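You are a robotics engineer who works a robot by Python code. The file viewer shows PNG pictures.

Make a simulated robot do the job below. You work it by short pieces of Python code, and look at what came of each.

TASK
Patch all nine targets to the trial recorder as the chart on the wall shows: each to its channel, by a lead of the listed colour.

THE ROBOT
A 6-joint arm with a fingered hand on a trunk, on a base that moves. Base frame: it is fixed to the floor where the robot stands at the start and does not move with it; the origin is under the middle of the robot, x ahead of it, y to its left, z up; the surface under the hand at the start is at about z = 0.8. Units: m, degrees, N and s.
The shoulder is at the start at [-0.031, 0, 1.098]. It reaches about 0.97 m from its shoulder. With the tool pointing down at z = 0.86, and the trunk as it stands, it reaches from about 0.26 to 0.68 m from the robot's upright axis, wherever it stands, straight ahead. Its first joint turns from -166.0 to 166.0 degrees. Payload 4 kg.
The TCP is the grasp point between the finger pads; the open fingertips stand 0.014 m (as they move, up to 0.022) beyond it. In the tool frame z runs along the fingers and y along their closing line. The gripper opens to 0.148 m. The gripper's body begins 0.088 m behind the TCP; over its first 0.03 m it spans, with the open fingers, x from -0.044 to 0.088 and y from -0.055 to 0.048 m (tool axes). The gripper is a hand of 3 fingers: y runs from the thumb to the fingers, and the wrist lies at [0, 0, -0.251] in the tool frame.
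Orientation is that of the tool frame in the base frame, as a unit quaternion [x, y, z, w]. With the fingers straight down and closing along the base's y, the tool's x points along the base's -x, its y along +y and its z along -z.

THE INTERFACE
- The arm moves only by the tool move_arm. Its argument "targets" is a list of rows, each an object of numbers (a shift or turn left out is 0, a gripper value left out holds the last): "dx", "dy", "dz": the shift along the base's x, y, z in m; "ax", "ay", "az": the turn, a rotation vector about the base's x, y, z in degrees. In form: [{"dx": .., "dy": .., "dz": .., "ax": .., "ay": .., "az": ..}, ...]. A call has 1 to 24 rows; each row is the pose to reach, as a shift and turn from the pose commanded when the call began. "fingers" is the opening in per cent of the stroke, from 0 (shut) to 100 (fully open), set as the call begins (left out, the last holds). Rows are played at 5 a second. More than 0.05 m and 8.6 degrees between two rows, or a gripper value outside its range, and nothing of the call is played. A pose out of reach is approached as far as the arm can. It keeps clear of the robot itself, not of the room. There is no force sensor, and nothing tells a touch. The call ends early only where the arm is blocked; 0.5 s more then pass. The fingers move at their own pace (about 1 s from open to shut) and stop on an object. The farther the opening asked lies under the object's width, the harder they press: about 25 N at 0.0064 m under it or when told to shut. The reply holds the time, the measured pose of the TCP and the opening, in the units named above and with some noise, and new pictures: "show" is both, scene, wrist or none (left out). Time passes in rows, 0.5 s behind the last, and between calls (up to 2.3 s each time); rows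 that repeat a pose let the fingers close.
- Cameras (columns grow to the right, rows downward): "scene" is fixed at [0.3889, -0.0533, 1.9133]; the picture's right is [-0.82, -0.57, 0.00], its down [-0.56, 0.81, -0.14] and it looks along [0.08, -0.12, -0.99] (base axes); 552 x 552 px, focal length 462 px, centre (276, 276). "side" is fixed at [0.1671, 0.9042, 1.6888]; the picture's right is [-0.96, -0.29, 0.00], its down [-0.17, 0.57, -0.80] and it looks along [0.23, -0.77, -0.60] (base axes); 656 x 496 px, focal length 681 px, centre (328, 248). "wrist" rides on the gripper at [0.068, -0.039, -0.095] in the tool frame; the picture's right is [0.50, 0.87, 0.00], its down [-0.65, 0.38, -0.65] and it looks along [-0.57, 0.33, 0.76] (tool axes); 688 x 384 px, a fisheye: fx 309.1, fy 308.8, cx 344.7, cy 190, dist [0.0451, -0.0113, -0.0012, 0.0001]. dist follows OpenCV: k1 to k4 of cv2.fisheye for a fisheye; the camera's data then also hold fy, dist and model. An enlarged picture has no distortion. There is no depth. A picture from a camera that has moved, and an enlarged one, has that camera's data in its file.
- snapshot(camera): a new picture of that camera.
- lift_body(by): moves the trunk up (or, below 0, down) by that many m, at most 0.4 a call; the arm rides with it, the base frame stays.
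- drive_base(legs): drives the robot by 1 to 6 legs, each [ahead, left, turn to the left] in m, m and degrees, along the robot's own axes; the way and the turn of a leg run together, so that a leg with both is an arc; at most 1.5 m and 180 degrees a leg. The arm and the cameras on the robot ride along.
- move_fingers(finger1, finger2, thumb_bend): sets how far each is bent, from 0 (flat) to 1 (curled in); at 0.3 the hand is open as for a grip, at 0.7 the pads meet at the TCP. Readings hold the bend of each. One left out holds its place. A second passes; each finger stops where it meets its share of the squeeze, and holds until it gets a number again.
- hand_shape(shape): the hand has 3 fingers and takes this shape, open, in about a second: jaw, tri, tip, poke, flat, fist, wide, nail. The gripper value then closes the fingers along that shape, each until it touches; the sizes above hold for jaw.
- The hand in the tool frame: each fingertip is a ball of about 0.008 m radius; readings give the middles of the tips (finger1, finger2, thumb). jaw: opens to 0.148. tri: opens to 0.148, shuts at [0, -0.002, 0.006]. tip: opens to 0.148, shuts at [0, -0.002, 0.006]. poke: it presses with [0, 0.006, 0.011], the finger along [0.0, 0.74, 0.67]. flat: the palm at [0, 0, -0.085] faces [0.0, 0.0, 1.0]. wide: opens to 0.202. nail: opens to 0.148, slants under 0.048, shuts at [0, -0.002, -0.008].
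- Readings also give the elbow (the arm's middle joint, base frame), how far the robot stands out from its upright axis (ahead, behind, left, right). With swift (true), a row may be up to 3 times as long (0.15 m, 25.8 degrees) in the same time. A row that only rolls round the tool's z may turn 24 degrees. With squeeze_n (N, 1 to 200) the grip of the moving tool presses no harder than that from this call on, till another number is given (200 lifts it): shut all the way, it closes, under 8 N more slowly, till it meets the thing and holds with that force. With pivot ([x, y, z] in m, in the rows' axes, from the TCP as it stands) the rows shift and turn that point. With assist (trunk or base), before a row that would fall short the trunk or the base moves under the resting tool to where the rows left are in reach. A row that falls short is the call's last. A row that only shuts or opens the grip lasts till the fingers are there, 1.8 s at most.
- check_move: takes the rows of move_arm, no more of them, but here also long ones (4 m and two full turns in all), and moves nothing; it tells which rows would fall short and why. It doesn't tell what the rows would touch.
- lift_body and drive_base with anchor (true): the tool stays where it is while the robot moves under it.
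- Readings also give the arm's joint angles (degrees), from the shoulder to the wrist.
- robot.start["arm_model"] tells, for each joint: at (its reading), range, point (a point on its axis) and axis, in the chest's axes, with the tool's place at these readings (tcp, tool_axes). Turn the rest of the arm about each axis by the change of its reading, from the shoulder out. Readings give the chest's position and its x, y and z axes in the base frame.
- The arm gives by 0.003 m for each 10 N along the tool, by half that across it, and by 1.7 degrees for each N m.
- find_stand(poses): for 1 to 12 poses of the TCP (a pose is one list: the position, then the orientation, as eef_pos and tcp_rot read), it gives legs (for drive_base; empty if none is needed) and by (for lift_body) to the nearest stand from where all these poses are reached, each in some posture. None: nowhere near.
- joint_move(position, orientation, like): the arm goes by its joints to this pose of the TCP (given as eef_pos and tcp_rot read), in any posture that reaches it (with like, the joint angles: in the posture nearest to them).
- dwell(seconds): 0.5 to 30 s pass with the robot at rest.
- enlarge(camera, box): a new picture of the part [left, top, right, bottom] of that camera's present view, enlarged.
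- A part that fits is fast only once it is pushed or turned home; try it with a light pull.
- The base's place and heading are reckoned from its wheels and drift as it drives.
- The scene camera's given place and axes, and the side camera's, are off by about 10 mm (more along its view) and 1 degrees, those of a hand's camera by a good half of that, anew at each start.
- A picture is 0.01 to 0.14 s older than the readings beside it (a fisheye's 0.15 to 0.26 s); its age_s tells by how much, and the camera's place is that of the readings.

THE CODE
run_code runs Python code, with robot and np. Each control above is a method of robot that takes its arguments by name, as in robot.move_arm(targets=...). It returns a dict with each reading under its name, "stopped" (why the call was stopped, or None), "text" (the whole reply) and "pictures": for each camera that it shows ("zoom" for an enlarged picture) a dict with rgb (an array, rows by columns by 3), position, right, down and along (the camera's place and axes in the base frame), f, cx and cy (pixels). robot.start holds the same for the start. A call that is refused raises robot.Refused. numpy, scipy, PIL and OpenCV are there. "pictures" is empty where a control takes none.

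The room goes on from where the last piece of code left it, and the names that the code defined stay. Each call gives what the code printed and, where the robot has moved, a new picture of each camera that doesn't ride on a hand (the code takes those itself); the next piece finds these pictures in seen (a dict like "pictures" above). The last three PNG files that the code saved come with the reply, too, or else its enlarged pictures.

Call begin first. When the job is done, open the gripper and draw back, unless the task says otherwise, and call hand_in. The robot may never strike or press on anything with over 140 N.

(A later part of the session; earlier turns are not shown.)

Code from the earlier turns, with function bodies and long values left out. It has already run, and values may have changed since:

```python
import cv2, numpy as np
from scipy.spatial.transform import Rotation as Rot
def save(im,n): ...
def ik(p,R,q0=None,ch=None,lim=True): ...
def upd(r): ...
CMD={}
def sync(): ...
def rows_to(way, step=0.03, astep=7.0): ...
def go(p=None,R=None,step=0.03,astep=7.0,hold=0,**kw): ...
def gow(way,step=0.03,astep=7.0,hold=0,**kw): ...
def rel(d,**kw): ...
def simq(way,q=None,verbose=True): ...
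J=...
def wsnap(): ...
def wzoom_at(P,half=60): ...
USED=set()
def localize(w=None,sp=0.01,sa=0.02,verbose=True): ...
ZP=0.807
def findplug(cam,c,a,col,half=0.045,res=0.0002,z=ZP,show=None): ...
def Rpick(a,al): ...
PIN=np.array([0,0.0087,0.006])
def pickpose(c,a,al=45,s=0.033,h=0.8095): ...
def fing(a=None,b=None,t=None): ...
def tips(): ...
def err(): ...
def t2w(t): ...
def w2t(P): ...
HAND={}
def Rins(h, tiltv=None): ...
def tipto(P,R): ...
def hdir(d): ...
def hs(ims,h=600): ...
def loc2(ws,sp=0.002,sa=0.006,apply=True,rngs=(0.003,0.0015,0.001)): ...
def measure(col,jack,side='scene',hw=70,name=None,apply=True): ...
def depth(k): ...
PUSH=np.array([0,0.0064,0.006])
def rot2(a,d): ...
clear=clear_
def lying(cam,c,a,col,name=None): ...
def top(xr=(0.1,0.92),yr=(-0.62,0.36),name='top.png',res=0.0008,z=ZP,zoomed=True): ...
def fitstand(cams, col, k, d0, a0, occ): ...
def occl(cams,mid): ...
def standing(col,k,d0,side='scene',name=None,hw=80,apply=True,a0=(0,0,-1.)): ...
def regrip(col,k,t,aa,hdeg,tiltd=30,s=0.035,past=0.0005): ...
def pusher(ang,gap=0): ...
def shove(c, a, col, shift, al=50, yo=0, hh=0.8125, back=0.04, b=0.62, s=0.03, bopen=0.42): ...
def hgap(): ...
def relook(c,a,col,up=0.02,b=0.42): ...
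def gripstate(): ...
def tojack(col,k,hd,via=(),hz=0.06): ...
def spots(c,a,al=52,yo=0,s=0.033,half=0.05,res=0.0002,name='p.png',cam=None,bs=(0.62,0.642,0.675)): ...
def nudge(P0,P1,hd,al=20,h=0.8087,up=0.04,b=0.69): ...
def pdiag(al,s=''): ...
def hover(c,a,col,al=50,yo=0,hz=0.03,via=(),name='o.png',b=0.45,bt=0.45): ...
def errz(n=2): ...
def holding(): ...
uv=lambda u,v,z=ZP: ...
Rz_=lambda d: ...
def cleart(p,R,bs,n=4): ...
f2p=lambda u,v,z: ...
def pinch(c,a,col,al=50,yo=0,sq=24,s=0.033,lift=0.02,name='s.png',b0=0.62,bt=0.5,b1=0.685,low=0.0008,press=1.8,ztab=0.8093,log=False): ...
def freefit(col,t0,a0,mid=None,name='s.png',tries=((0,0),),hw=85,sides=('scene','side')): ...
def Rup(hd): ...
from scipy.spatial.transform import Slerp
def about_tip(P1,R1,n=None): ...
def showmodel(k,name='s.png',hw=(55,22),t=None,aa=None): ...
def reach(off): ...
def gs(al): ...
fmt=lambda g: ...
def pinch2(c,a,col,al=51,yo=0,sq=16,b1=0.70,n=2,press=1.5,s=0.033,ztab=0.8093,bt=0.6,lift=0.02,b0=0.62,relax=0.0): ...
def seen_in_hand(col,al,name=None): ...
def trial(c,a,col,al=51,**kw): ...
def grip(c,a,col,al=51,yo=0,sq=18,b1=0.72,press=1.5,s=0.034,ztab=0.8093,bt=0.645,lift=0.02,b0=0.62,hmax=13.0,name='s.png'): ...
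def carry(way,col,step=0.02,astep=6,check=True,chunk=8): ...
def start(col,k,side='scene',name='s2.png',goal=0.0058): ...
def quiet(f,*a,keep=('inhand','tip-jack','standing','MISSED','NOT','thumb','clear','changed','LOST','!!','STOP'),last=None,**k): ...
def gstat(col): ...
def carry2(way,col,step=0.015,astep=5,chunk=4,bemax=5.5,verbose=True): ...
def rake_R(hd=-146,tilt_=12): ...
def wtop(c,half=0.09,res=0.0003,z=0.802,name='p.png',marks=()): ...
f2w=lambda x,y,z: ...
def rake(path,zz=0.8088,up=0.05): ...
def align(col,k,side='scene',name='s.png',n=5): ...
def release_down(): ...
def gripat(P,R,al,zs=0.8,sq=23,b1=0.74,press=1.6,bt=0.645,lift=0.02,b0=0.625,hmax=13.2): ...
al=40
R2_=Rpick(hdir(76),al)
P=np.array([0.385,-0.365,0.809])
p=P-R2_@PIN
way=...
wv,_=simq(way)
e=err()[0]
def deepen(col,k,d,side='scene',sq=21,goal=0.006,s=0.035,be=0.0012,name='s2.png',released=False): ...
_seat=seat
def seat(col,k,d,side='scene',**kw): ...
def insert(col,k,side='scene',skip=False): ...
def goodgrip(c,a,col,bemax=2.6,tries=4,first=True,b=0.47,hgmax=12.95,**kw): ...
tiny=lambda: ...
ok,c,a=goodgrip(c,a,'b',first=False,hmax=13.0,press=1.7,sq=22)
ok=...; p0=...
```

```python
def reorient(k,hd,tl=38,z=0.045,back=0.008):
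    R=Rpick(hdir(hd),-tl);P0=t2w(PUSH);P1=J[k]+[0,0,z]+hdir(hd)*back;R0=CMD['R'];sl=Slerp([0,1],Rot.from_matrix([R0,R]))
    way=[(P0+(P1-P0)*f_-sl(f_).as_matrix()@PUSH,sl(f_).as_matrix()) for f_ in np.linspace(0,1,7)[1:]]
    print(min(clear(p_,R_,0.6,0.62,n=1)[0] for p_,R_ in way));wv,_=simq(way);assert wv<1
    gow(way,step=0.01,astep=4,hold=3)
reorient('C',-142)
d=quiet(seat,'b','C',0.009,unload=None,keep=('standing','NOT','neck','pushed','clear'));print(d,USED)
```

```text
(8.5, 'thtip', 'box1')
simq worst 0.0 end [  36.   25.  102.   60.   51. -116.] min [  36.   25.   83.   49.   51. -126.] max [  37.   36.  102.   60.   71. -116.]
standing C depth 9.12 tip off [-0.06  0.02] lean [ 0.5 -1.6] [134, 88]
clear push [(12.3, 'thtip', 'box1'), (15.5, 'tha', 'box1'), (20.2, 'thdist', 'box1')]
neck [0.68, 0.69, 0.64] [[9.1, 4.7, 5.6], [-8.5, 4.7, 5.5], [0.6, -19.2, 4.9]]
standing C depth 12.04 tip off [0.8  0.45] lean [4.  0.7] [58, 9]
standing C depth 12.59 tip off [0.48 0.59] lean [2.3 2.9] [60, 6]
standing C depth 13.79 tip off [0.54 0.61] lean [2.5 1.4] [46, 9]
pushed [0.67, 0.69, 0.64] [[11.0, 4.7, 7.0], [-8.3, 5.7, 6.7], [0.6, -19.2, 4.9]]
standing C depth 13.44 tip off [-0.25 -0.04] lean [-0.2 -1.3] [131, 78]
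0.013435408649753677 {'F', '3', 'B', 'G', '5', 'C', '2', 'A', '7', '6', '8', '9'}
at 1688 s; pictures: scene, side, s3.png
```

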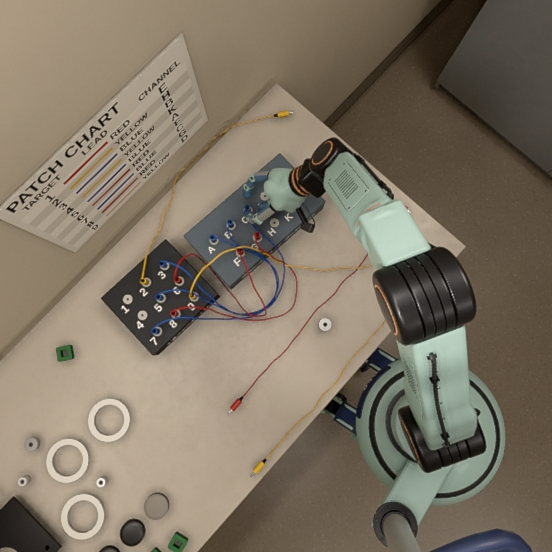

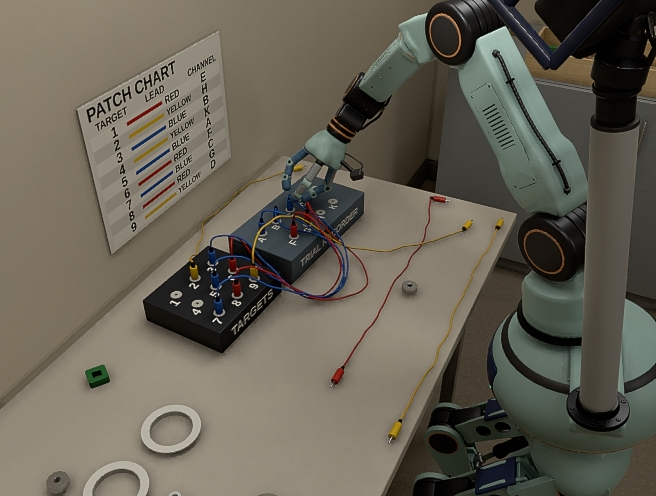

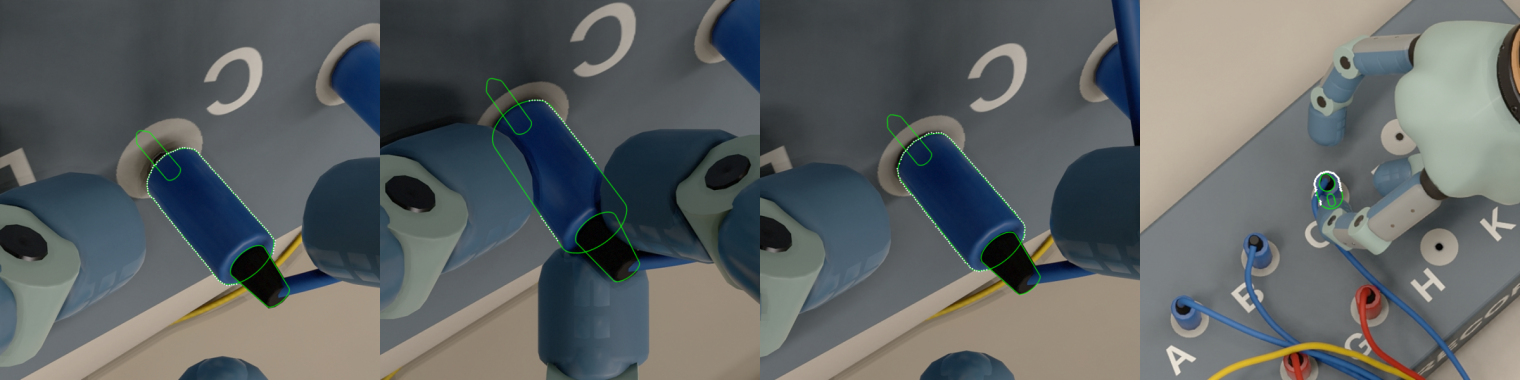

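```python
rel((0,0,0.03),step=0.01,hold=0);rel(hdir(-110)*0.05+[0,0,0.03],step=0.015,hold=0)
gow([((0.45,-0.42,1.02),Rpick(hdir(-140),-15)),((0.33,-0.52,1.05),Rpick(hdir(-145),0))],hold=2);sync()
cam=top((0.35,0.85),(-0.62,0.1),res=0.0007)
c,a=findplug(cam,(0.677,-0.535),hdir(-135),'y')
```

```text
plug [ 0.6753 -0.5352  0.807 ] dir -135.5 area 437
at 1693 s; pictures: scene, side, top.png
```

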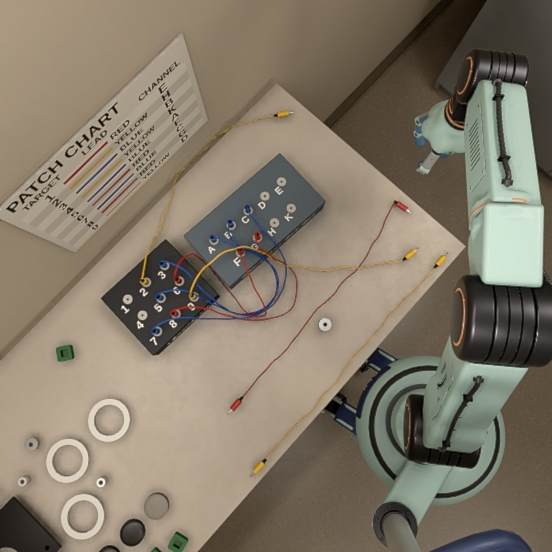

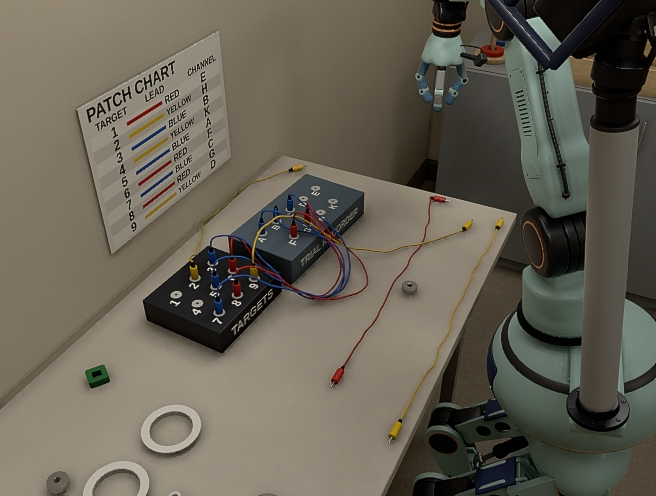

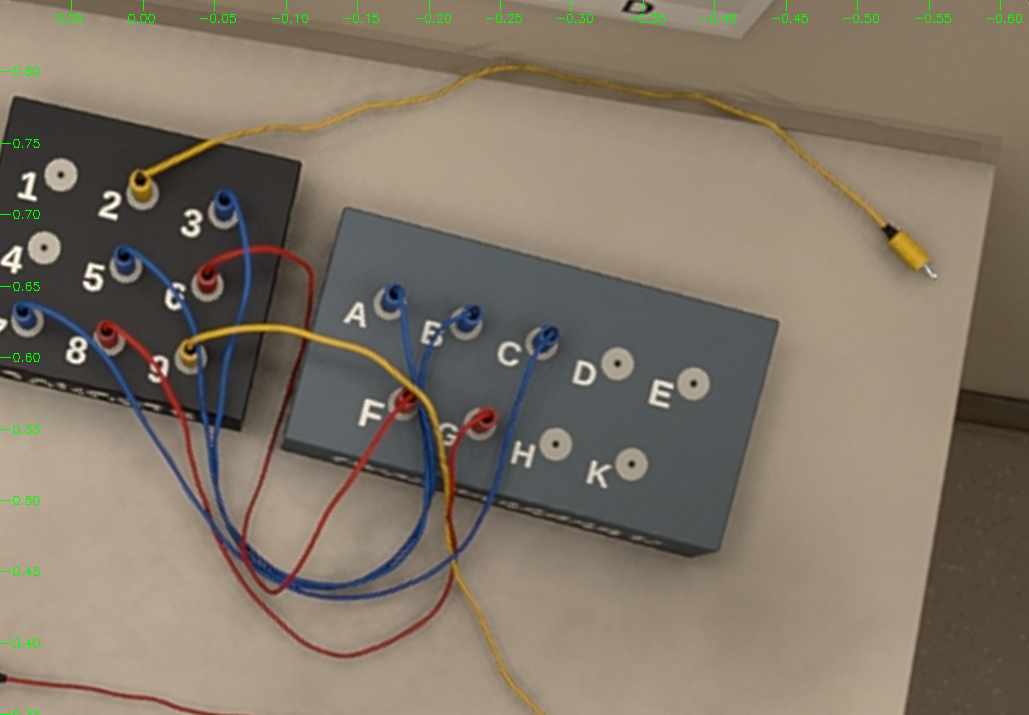

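```python
cL,aL=c.copy(),a.copy()
gow([((0.42,-0.36,1.06),Rpick(hdir(-135),0))],hold=0)
r=upd(robot.drive_base(legs=[[-0.008,-0.13,0]]));print([l for l in r['text'].splitlines() if 'robot x' in l],r.get('stopped'))
sync();go((0.53,-0.35,1.04),Rpick(hdir(-130),-10),hold=3);L=localize();CMD['p'],CMD['R']=L[0],L[1];loc2([wsnap()]);print(err())
for hd in (-120,-112,-105,-98):
    for al_ in (44,50):
        p,R=pickpose(cL,hdir(hd),al=al_,s=0.034,h=0.808);q,e=ik(p,R,np.array([5,45,60,-50,70,-40]))
        print(hd,al_,clear(p,R,0.62,0.645,n=2),q.round(),round(e))
tiny()
```

```text
['robot x, y, heading: [0.0772, -0.205, -0.1]'] None
loc 1DEHK rms 0.05 [ 0.8441 -2.3762  1.5511] [-0.7247  0.0982 -0.003 ]
loc2 123456789ABCDEGHK inl 640/640 [ 0.15 -0.12 -0.36] [ 0.06 -0.01  0.03]
(array([-0.6,  2.7, -1.2]), array([ 0.27,  0.16, -0.03]))
-120 44 [(-40.7, 'wr3', 'wall'), (0.9, 'wr2', 'wall')] [ 14.  77.  12. -40.  92. -72.] 18
-120 50 [(-47.2, 'wr3', 'wall'), (-4.2, 'wr2', 'wall')] [ 12.  78.  12. -45.  93. -71.] 23
-112 44 [(-16.8, 'wr3', 'wall'), (18.8, 'f2mid', 'wall')] [ 13.  77.  12. -41.  89. -77.] 0
-112 50 [(-20.8, 'wr3', 'wall'), (16.0, 'wr2', 'wall')] [ 12.  78.  12. -47.  90. -75.] 4
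-105 44 [(4.7, 'wr3', 'wall'), (24.1, 'f2mid', 'wall')] [ 13.  64.  40. -44.  74. -72.] 0
-105 50 [(3.0, 'wr3', 'wall'), (23.9, 'f2mid', 'wall')] [ 11.  66.  38. -50.  77. -69.] 0
-98 44 [(26.5, 'wr3', 'wall'), (30.1, 'f2mid', 'wall')] [ 13.  58.  52. -47.  65. -72.] 0
-98 50 [(27.1, 'wr3', 'wall'), (30.2, 'f2mid', 'wall')] [ 11.  60.  52. -54.  67. -67.] 0
at 1699 s; pictures: scene, side, x.png
```

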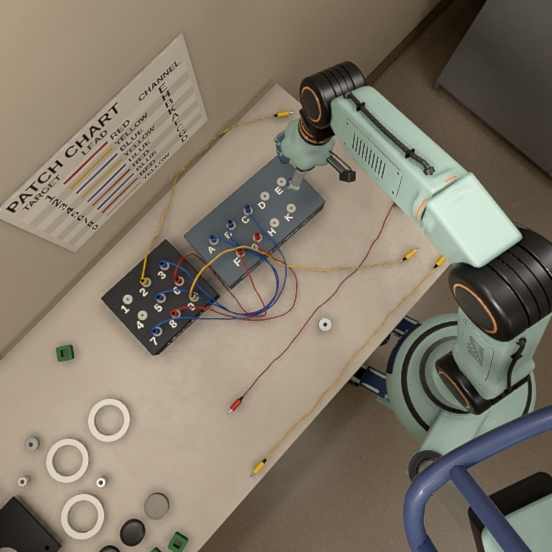

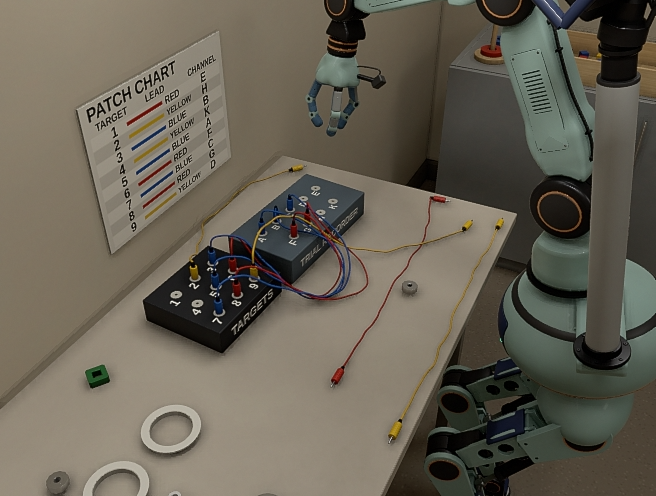

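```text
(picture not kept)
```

```python
al=47;R=Rpick(hdir(-96),al);P=cL-aL*0.003;P[2]=0.808;p=P-R@PIN
way=[((0.60,-0.47,1.0),Rpick(hdir(-105),25)),(p+[-0.005,0,0.09],R),(p+[0,0,0.04],R)];wv,_=simq(way+[(p,R)]);assert wv<1
print(min(clear(p_,R_,0.5,0.55,n=1)[0] for p_,R_ in rows_to(way,0.02,8)))
fing(0.5,0.5,0.55);gow(way,step=0.02,hold=4)
f=lying(wzoom_at(cL,90),cL,aL,'y');cL,aL=f[0],rot2(f[1],0)
im=spots(cL,aL,al,-96-np.degrees(np.arctan2(aL[1],aL[0])),s=0.031,half=0.06,res=0.0003,name=None,bs=(0.595,0.642,0.675))
save(hs([f[2],im],420),'o.png')
```

```text
simq worst 0.0 end [ 13.  58.  54. -51.  64. -70.] min [ 13.  14.  54. -51.  64. -84.] max [ 22.  58.  85.   6.  73. -70.]
(20.3, 'f2mid', 'wall')
plug [ 0.6756 -0.5364  0.807 ] dir -135.3 area 444
  fit [ 0.6751 -0.5362  0.8078] dir -135.6 pitch 0.6 [150]
at 1705 s; pictures: scene, side, o.png
```

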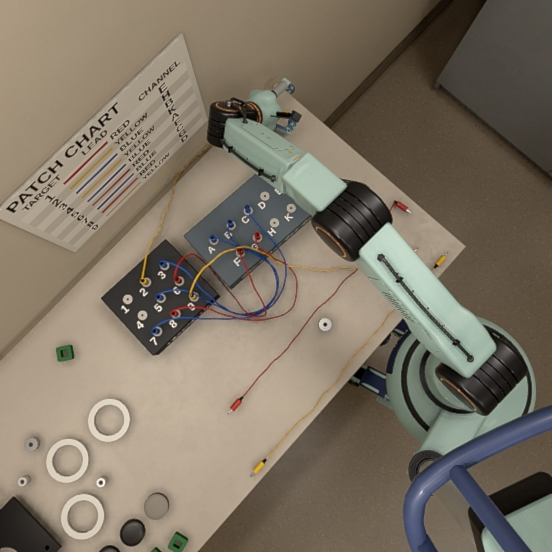

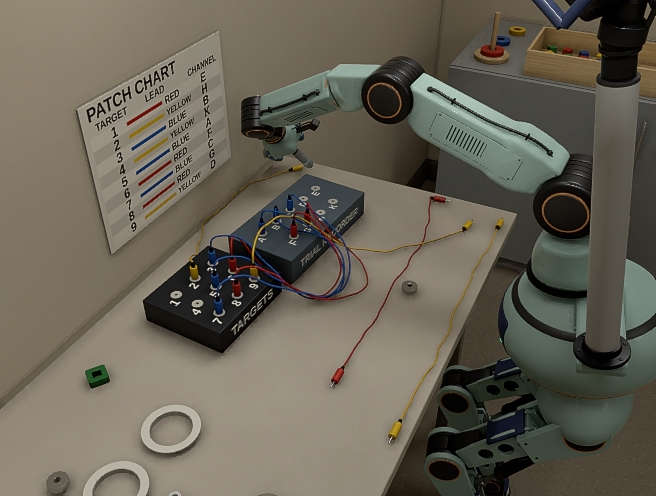

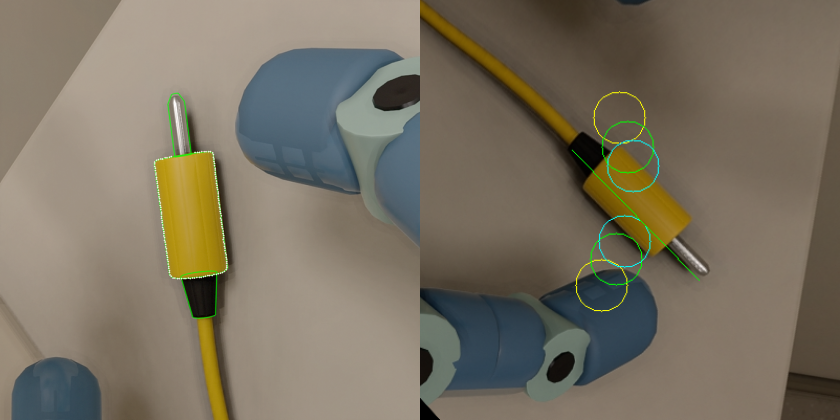

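```python
gripat(cL,R,al,b0=0.61,sq=18,lift=0.012,hmax=13.6)
p,_=HAND['pick'];R3_=Rpick(hdir(-92),al);p2=np.r_[0.660,-0.530,(p+R@PIN)[2]]-R3_@PIN
print(clear(p2,R3_,0.62,0.645));go(p2+[0,0,0.012],R3_,step=0.006,astep=2,hold=0);print(fmt(gs(al)));go(p2+[0,0,0.003],R3_,step=0.004,hold=1)
fing(0.63,0.63);rel((0,0,0.005),hold=0);rel((0,0,0.015),hold=0)
c,a=relook(np.array([0.66,-0.53,ZP]),hdir(-100),'y',up=0.02,b=0.48)
```

```text
down1.4  x 15.9 -17.1 u -0.7 -0.4 f -0.5 -2.3 hg 16.5
  sq       x 13.4 -13.7 u  2.0  1.7 f  1.6  1.3 hg 13.6
  up       x  7.1  -5.9 u  4.2  4.8 f  2.5  4.2 hg  6.6
[(14.5, 'f1base', 'box1'), (26.7, 'palm', 'box1'), (29.6, 'f1d', 'box1')]
x  7.1  -5.9 u  4.2  4.8 f  2.5  4.2 hg  6.6
plug [ 0.6834 -0.5484  0.807 ] dir -129.3 area 476
  fit [ 0.6831 -0.5484  0.807 ] dir -130.0 pitch 0.7 [146]
at 1722 s; pictures: scene, side, o.png
```

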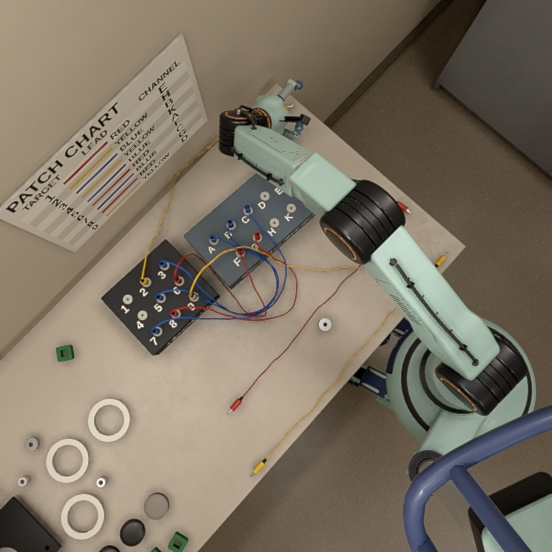

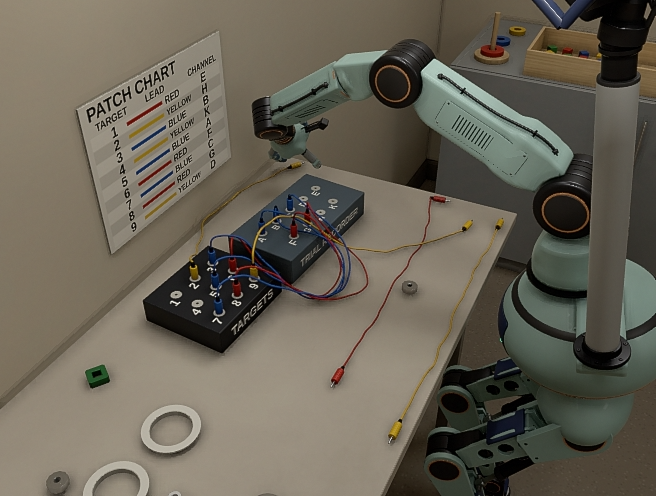

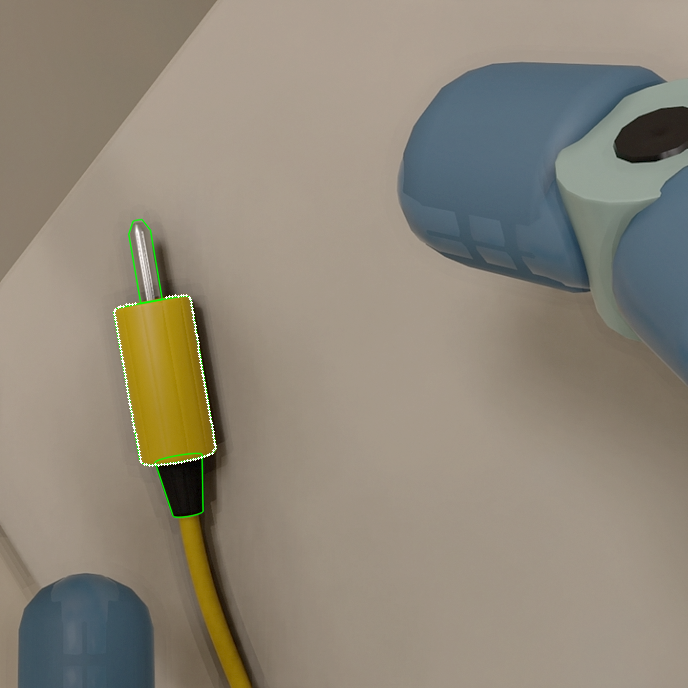

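```python
def gripskew(c,a,hd,col,al=47,s=0.0325,sq=23,press=1.6,lift=0.02):
    R=Rpick(hdir(hd),al);P=np.array(c)-rot2(a,0)*(s-0.028);P[2]=0.8093-press*0.001;p=P-R@PIN
    wv,_=simq([(p+[0,0,0.02],R),(p,R)]);cl=clear(p,R,0.61,0.645);print(cl);assert wv<1 and cl[0][0]>3
    fing(0.61,0.61,0.645)
    gow([(p+[0,0,max(0.02,CMD['p'][2]-p[2])],R),(p+[0,0,0.02],R)],step=0.015,squeeze_n=sq);go(p+[0,0,0.010],R,step=0.006,hold=1)
    e0=errz(3);p[2]-=e0*0.001
    go(p+[0,0,0.0055],R,hold=0);fing(0.63,0.63);go(p+[0,0,0.0035],R,hold=0);fing(0.642,0.642);go(p+[0,0,0.002],R,hold=0);fing(0.65,0.65);go(p,R,hold=2)
    dz=errz(3)-e0;print('  down%.1f '%dz,fmt(gs(al)))
    HAND['pick']=(p,R)
    for i in range(3):
        fing(0.74,0.74);g=gs(al);print('  sq      ',fmt(g))
        if g[6]<=12.9+0.2*i: break
    rel((0,0,0.008),step=0.002,hold=0);rel((0,0.002,lift-0.008),step=0.004,hold=2);print('  up      ',fmt(gs(al)))
    return seen_in_hand(col,al,'s.png')
ok=gripskew(c,a,-98,'y');print(ok)
```

```text
simq worst 0.0 end [ 13.  62.  45. -49.  67. -73.] min [ 13.  60.  45. -49.  67. -74.] max [ 13.  62.  46. -49.  68. -73.]
[(14.4, 'wr3', 'wall'), (16.9, 'f2mid', 'wall'), (22.9, 'f2c', 'wall')]
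  down0.6  x 13.8 -14.9 u  0.0  1.0 f  0.7  0.5 hg 14.4
  sq       x 13.0 -11.7 u  2.1  3.4 f  2.2  2.1 hg 12.4
  up       x 13.0 -11.7 u  2.1  3.4 f  2.2  2.1 hg 12.4
   inhand tip [  5.3 -16.4  30.3] alpha 45.4 skew 7.4 s 33.0 beyond 1.9 halfgap 12.3 n [80]
True
at 1735 s; pictures: scene, side, s.png
```

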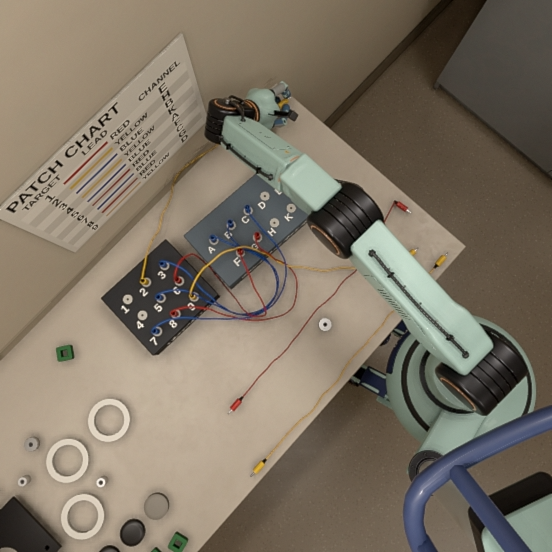

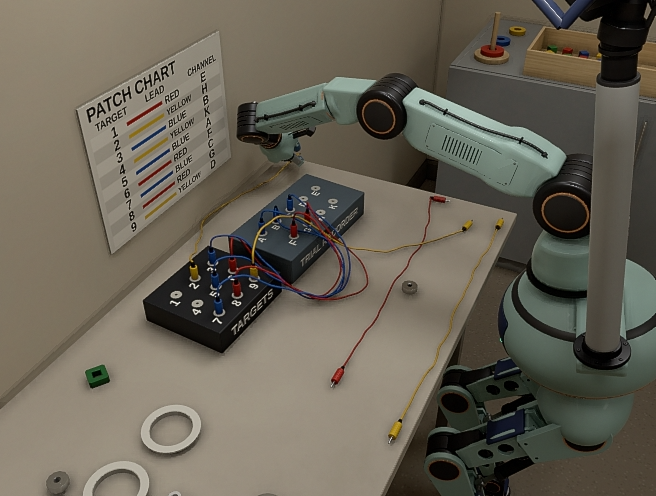

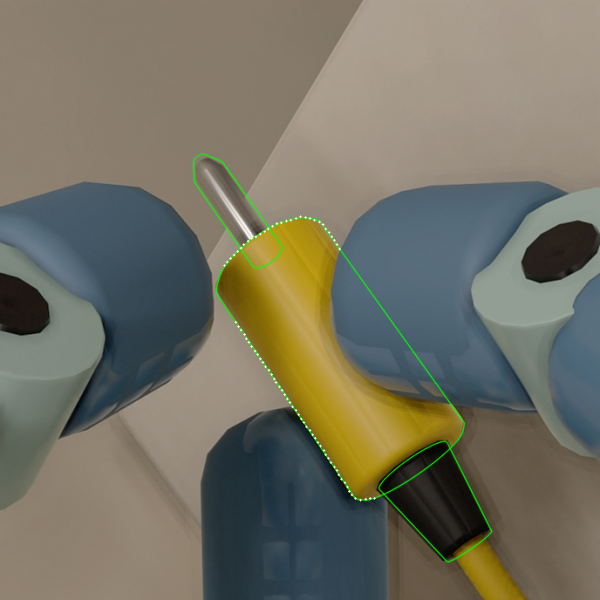

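```python
import inspect
print(CMD['p'])
cam=top((0.1,0.92),(-0.7,0.36),res=0.0009)
print(tips())
```

```text
[ 0.6857 -0.5445  0.838 ]
[[ 0.013   0.0057  0.0062]
 [-0.0117  0.0048  0.0052]
 [-0.0005 -0.0185  0.0066]]
at 1735 s; pictures: top.png
```

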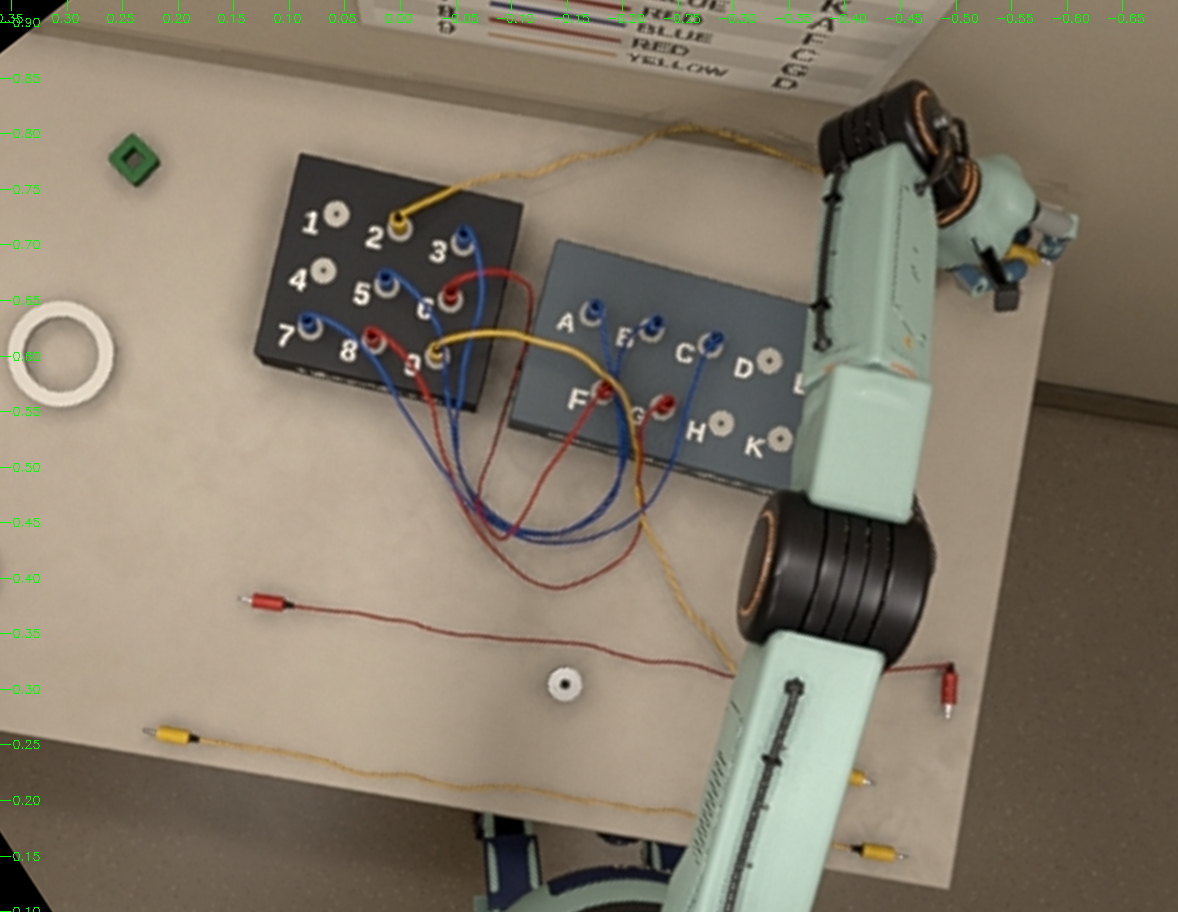

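```python
k='H';R=Rins(hdir(-128));p0=CMD['p'].copy()
way=[(p0+[-0.03,0.035,0.10],CMD['R']),((0.62,-0.40,1.03),Rpick(hdir(-112),10)),(np.array([0.575,-0.23,1.12]),R)]
simq(way)
ok=carry2(way,'y',chunk=6);print(ok)
cam=top((0.3,0.92),(-0.6,0.2),res=0.0007)
```

```text
simq worst 0.0 end [  24.    4.   99.   54.   66. -108.] min [  11.    4.   52.  -49.   66. -108.] max [ 24.  54.  99.  54.  82. -73.]
min clear (23.7, 'wr3', 'wall')
   [ 0.66 -0.52  0.91] al 44 sk 7 s 33.1 be 2.0 n 79 x 13.0 -11.7 u  2.2  3.5 f  2.1  1.9 hg 12.4
   [ 0.64 -0.47  0.97] al 44 sk 7 s 33.1 be 2.1 n 79 x 13.0 -11.7 u  2.2  3.5 f  2.1  1.9 hg 12.4
   [ 0.62 -0.4   1.03] al 43 sk 7 s 33.1 be 2.2 n 79 x 13.0 -11.7 u  2.2  3.5 f  2.1  1.9 hg 12.4
   [ 0.6  -0.33  1.07] al 42 sk 6 s 33.2 be 2.3 n 79 x 13.0 -11.7 u  2.2  3.5 f  2.1  1.9 hg 12.4
   [ 0.58 -0.25  1.11] al 37 sk 8 s 32.9 be 2.1 n 63 x 13.0 -11.7 u  2.2  3.5 f  2.1  1.9 hg 12.4
   [ 0.57 -0.23  1.12] al 40 sk 6 s 33.0 be 2.3 n 77 x 13.0 -11.7 u  2.2  3.5 f  2.1  1.9 hg 12.4
True
at 1744 s; pictures: scene, side, top.png
```

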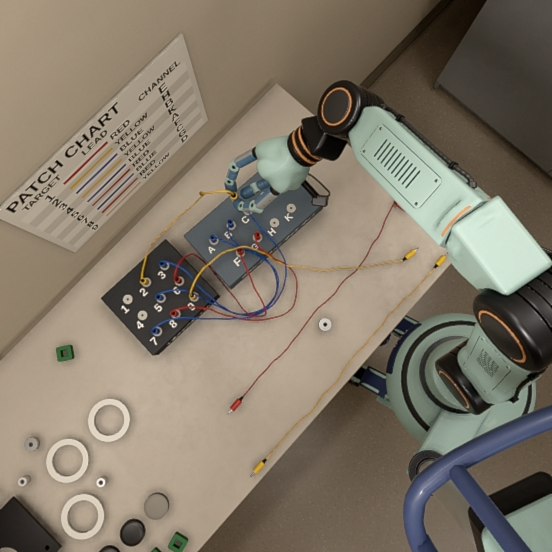

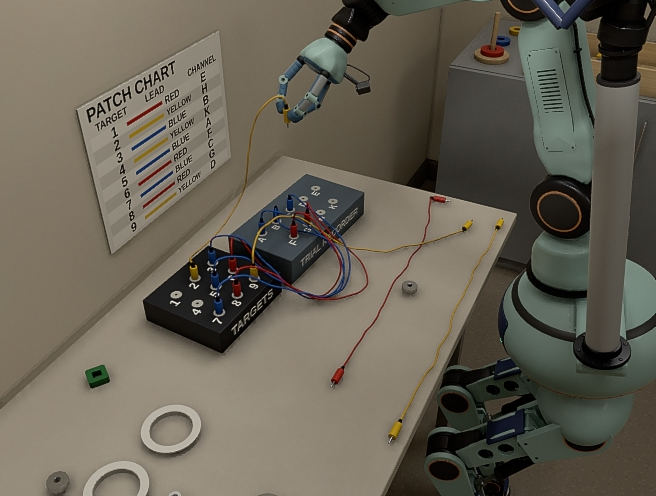

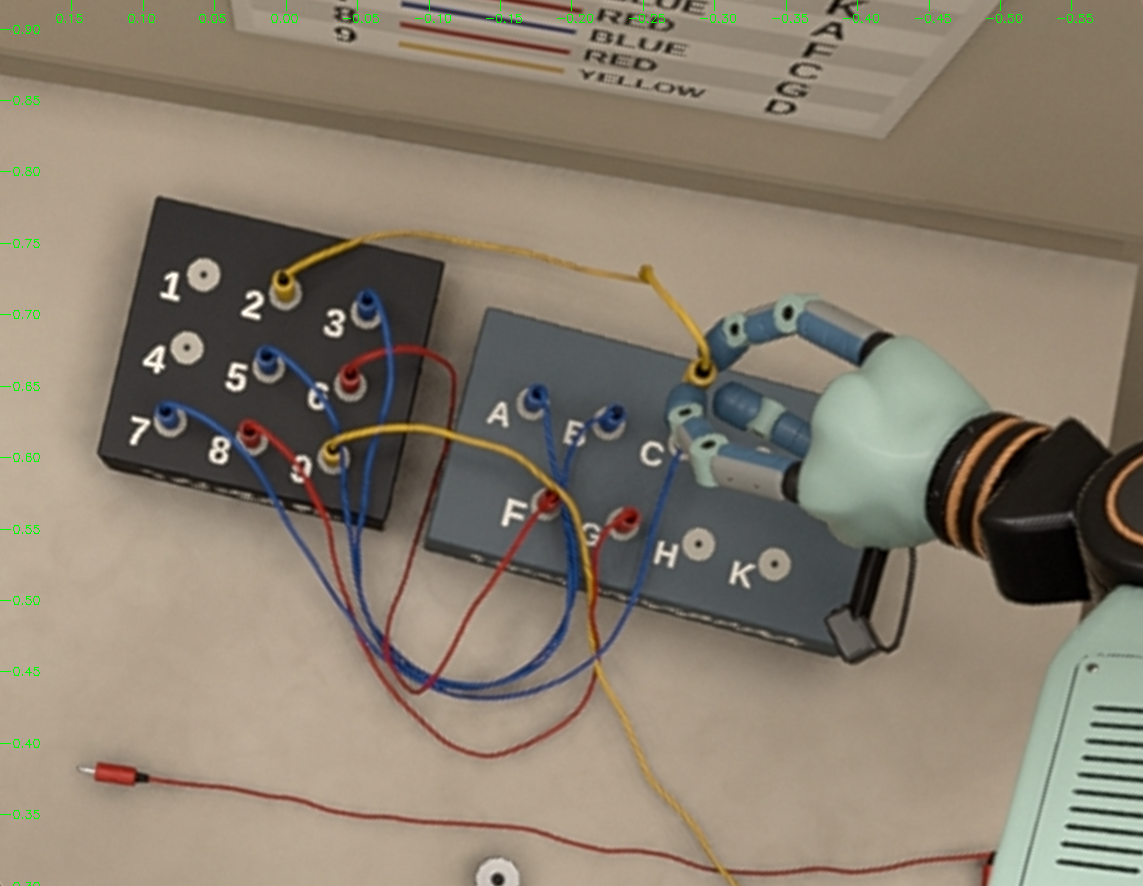

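```python
k='H';R=Rins(hdir(-128))
way=[(tipto(J[k]+[0.0,0.0,0.14],R),R),(tipto(J[k]+0.025*hdir(-110)+[0,0,0.06],R),R),(tipto(J[k]+0.012*hdir(-110)+[0,0,0.025],R),R),(tipto(J[k]+[0,0,0.016],R),R)]
ok=carry2(way,'y',chunk=5);print(ok)
im=measure('y',k,['scene','side'],name='s.png')
cam=top((0.4,0.85),(-0.5,0.05),res=0.0005)
```

```text
min clear (22.1, 'thtip', 'box1')
   [ 0.54 -0.26  1.07] al 37 sk 8 s 32.8 be 2.1 n 66 x 13.0 -11.7 u  2.2  3.5 f  2.1  1.9 hg 12.4
   [ 0.52 -0.29  1.01] al 43 sk 4 s 33.2 be 2.3 n 68 x 13.0 -11.7 u  2.2  3.5 f  2.1  1.9 hg 12.4
   [ 0.52 -0.3   0.94] al 39 sk 6 s 33.1 be 2.5 n 77 x 13.0 -11.7 u  2.2  3.5 f  2.1  1.9 hg 12.4
   [ 0.53 -0.29  0.91] al 39 sk 6 s 33.0 be 2.5 n 72 x 13.0 -11.7 u  2.2  3.5 f  2.1  1.9 hg 12.4
True
loc2 4569BFGHKABH inl 346/370 [ 0.18 -2.08  0.54] [0.4  0.32 0.26]
inhand tip [  3.2 -18.4  32.1] alpha 41.5 skew 5.5 s 35.4 beyond 4.1 halfgap 12.3 n [29, 37, 93]
  tip-jack [ 2.99 -0.22 14.38] lean [1.5 1.5]
at 1751 s; pictures: scene, side, s.png, top.png
```

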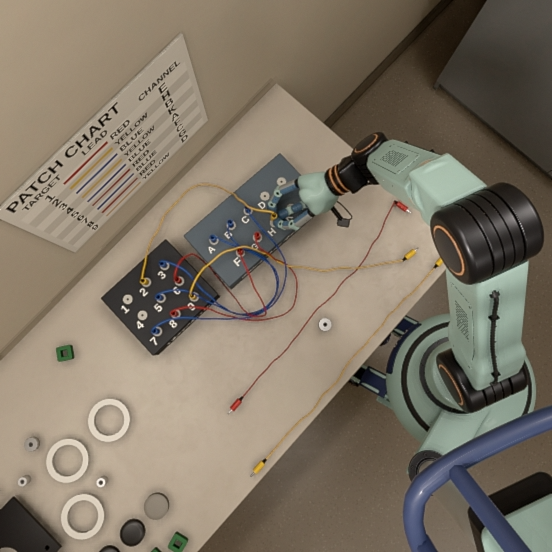

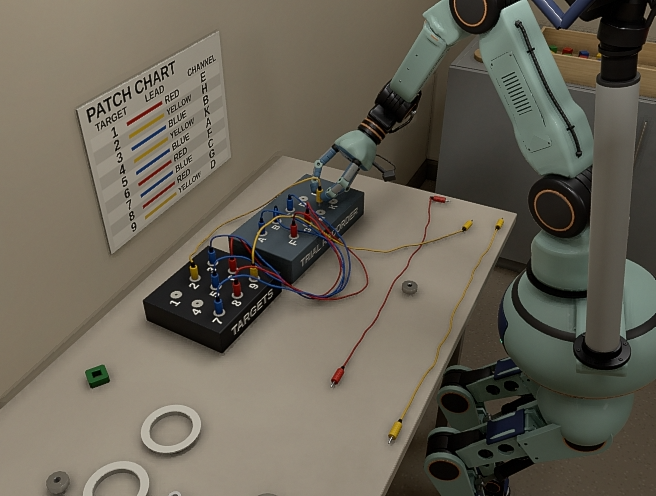

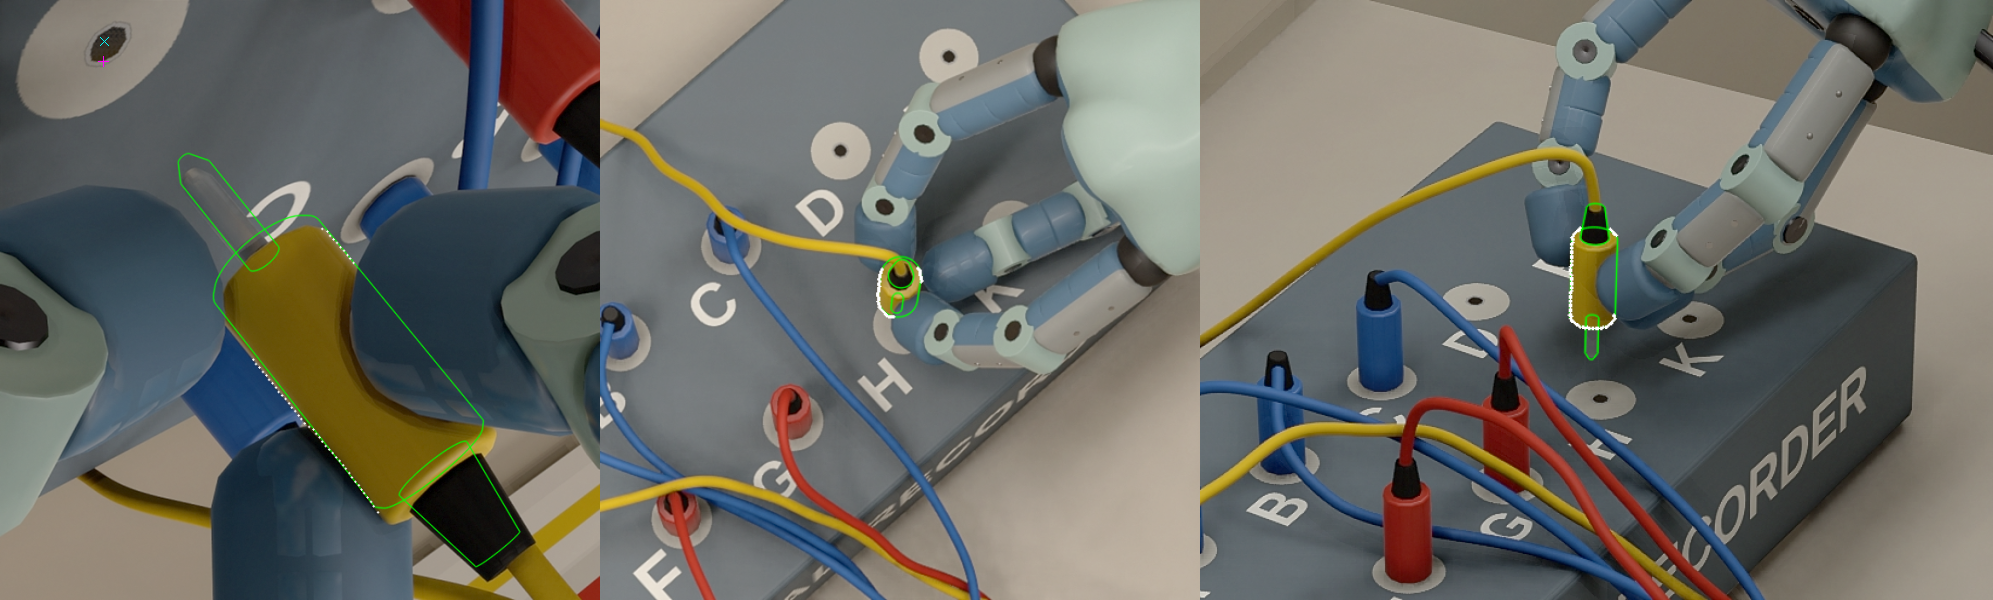

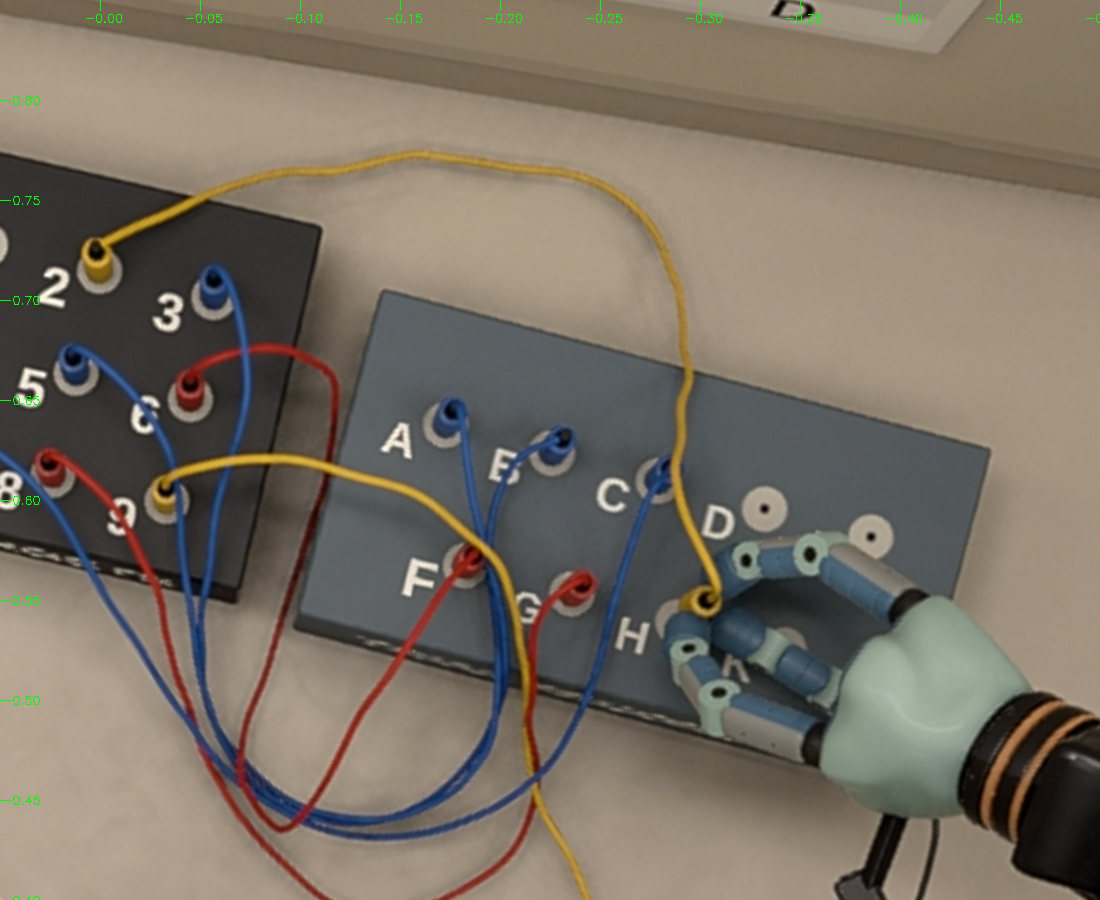

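```python
im1=measure('y',k,'scene')
im2=measure('y',k,'scene')
save(hs([im2],550),'s.png')
```

```text
loc2 5689BFGHKABH inl 353/381 [ 0.17 -0.05 -0.11] [0.09 0.02 0.04]
inhand tip [  2.9 -17.4  31.3] alpha 41.7 skew 5.2 s 34.0 beyond 4.1 halfgap 12.3 n [53, 40]
  tip-jack [ 3.35 -0.28 15.64] lean [1.7 1.6]
loc2 5689BFGHKABH inl 353/377 [ 0.01 -0.01  0.01] [0.01 0.03 0.  ]
inhand tip [  2.9 -17.4  31.3] alpha 41.7 skew 5.2 s 34.0 beyond 4.1 halfgap 12.3 n [53, 38]
  tip-jack [ 3.34 -0.27 15.66] lean [1.7 1.6]
at 1751 s; pictures: s.png
```

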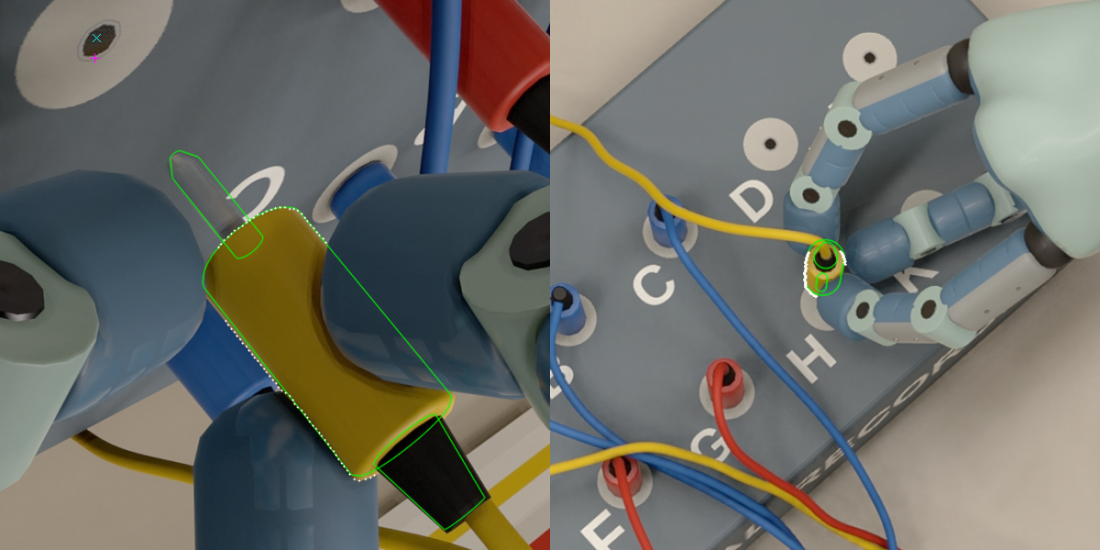

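```python
d=insert('y','H','scene');print(d,USED)
```

```text
inhand tip [  2.9 -17.4  31.4] alpha 41.7 skew 5.2 s 34.0 beyond 4.1 halfgap 12.3 n [53, 36]
  tip-jack [ 3.35 -0.27 15.68] lean [1.7 1.6]
inhand tip [  3.1 -17.9  30.3] alpha 40.5 skew 5.0 s 33.6 beyond 3.6 halfgap 12.3 n [64, 50]
  tip-jack [-0.03  0.32  2.47] lean [-0.2 -0.2]
  averaged tip-jack [-0.18  0.28  2.58] lean [-0.  -0.1]
  tip-jack [ 0.05  0.02 -2.82] lean [-0.  -0.7]
inhand tip [  2.9 -17.6  28.9] alpha 38.7 skew 5.0 s 32.3 beyond 2.9 halfgap 12.4 n [69, 56]
  tip-jack [ 0.   -0.1  -3.97] lean [-1.2 -1.8]
thumb low
SHALLOW 0.003973886361511414
None {'F', '3', 'B', 'G', '5', 'C', '2', 'A', '7', '6', '8', '9'}
at 1755 s; pictures: scene, side, s3.png
```

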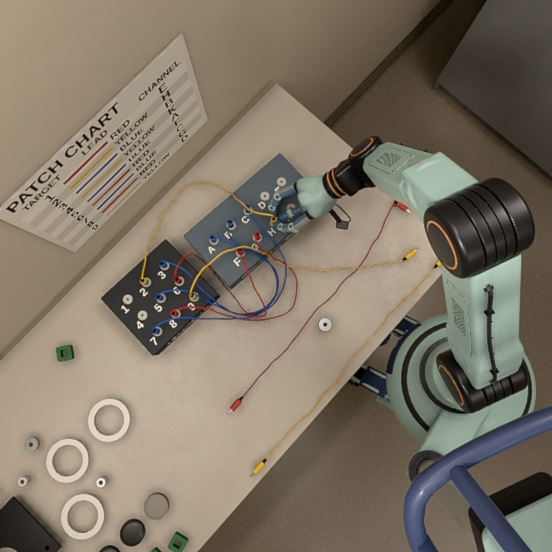

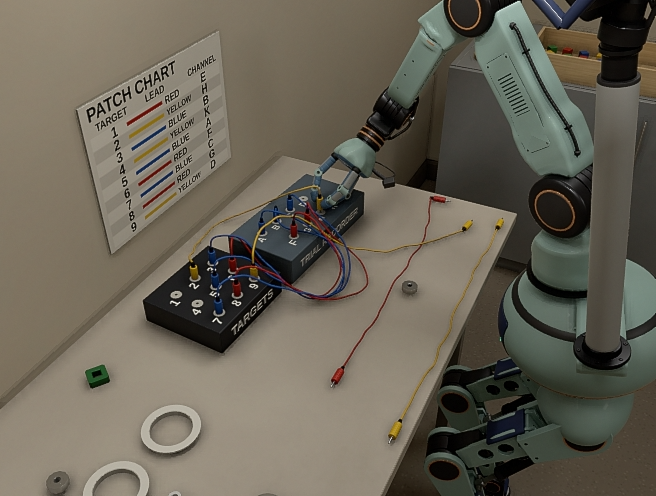

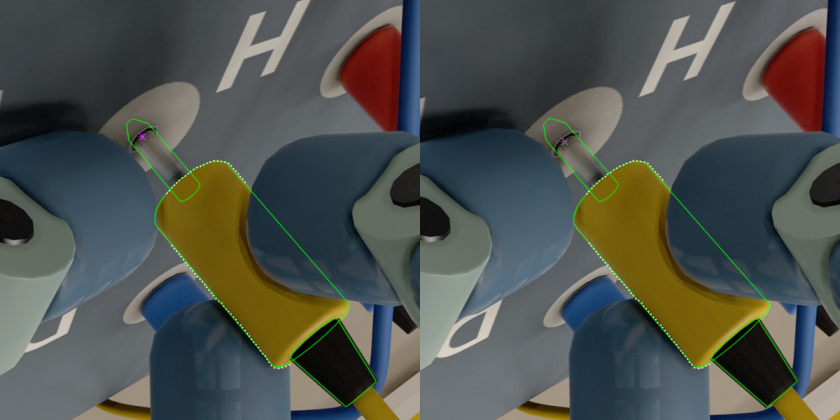

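```python
print(clear(CMD['p'],CMD['R'],0.66,0.645), PUSH, PIN)
print(np.degrees(np.arcsin(-CMD['R'][2,2])))
```

```text
[(0.9, 'thtip', 'box1'), (2.0, 'tha', 'box1'), (3.7, 'thmid', 'box1')] [0.     0.0064 0.006 ] [0.     0.0087 0.006 ]
40.656347325978906
at 1755 s; pictures: none, as the robot has not moved
```

```python
d=quiet(deepen,'y','H',HAND['d'],s=0.0355,last=4);print(d)
if d is not None and d>0.0042:
    d=quiet(seat,'y','H',d,name='s3.png',dmin=0.0039);print(d,USED)
```

```text
inhand tip [  3.6 -18.9  29.5] alpha 41.0 skew 5.8 s 33.3 beyond 2.4 halfgap 13.1 n [57, 54]
  tip-jack [-0.15  0.16 -4.41] lean [-0.6  0.6]
inhand tip [  3.5 -18.9  29.6] alpha 41.3 skew 5.5 s 33.4 beyond 2.3 halfgap 13.1 n [68, 56]
  tip-jack [-0.1   0.09 -6.37] lean [-0.2  0.7]
0.006372905509781757
standing H depth 6.48 tip off [-0.06  0.17] lean [0.4 0.8] [78, 87]
clear push [(8.8, 'thtip', 'box1'), (10.0, 'tha', 'box1'), (12.0, 'thmid', 'box1')]
standing H depth 16.84 tip off [0.73 0.7 ] lean [3.  2.5] [59, 19]
standing H depth 13.84 tip off [-0.34  0.18] lean [-1.5  0.6] [52, 17]
standing H depth 13.77 tip off [-0.22  0.09] lean [-1.2  0.4] [110, 147]
0.013770323445740695 {'F', '3', 'B', 'G', 'H', '5', 'C', '2', 'A', '7', '6', '8', '9'}
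at 1774 s; pictures: scene, side, s2.png, s3.png
```

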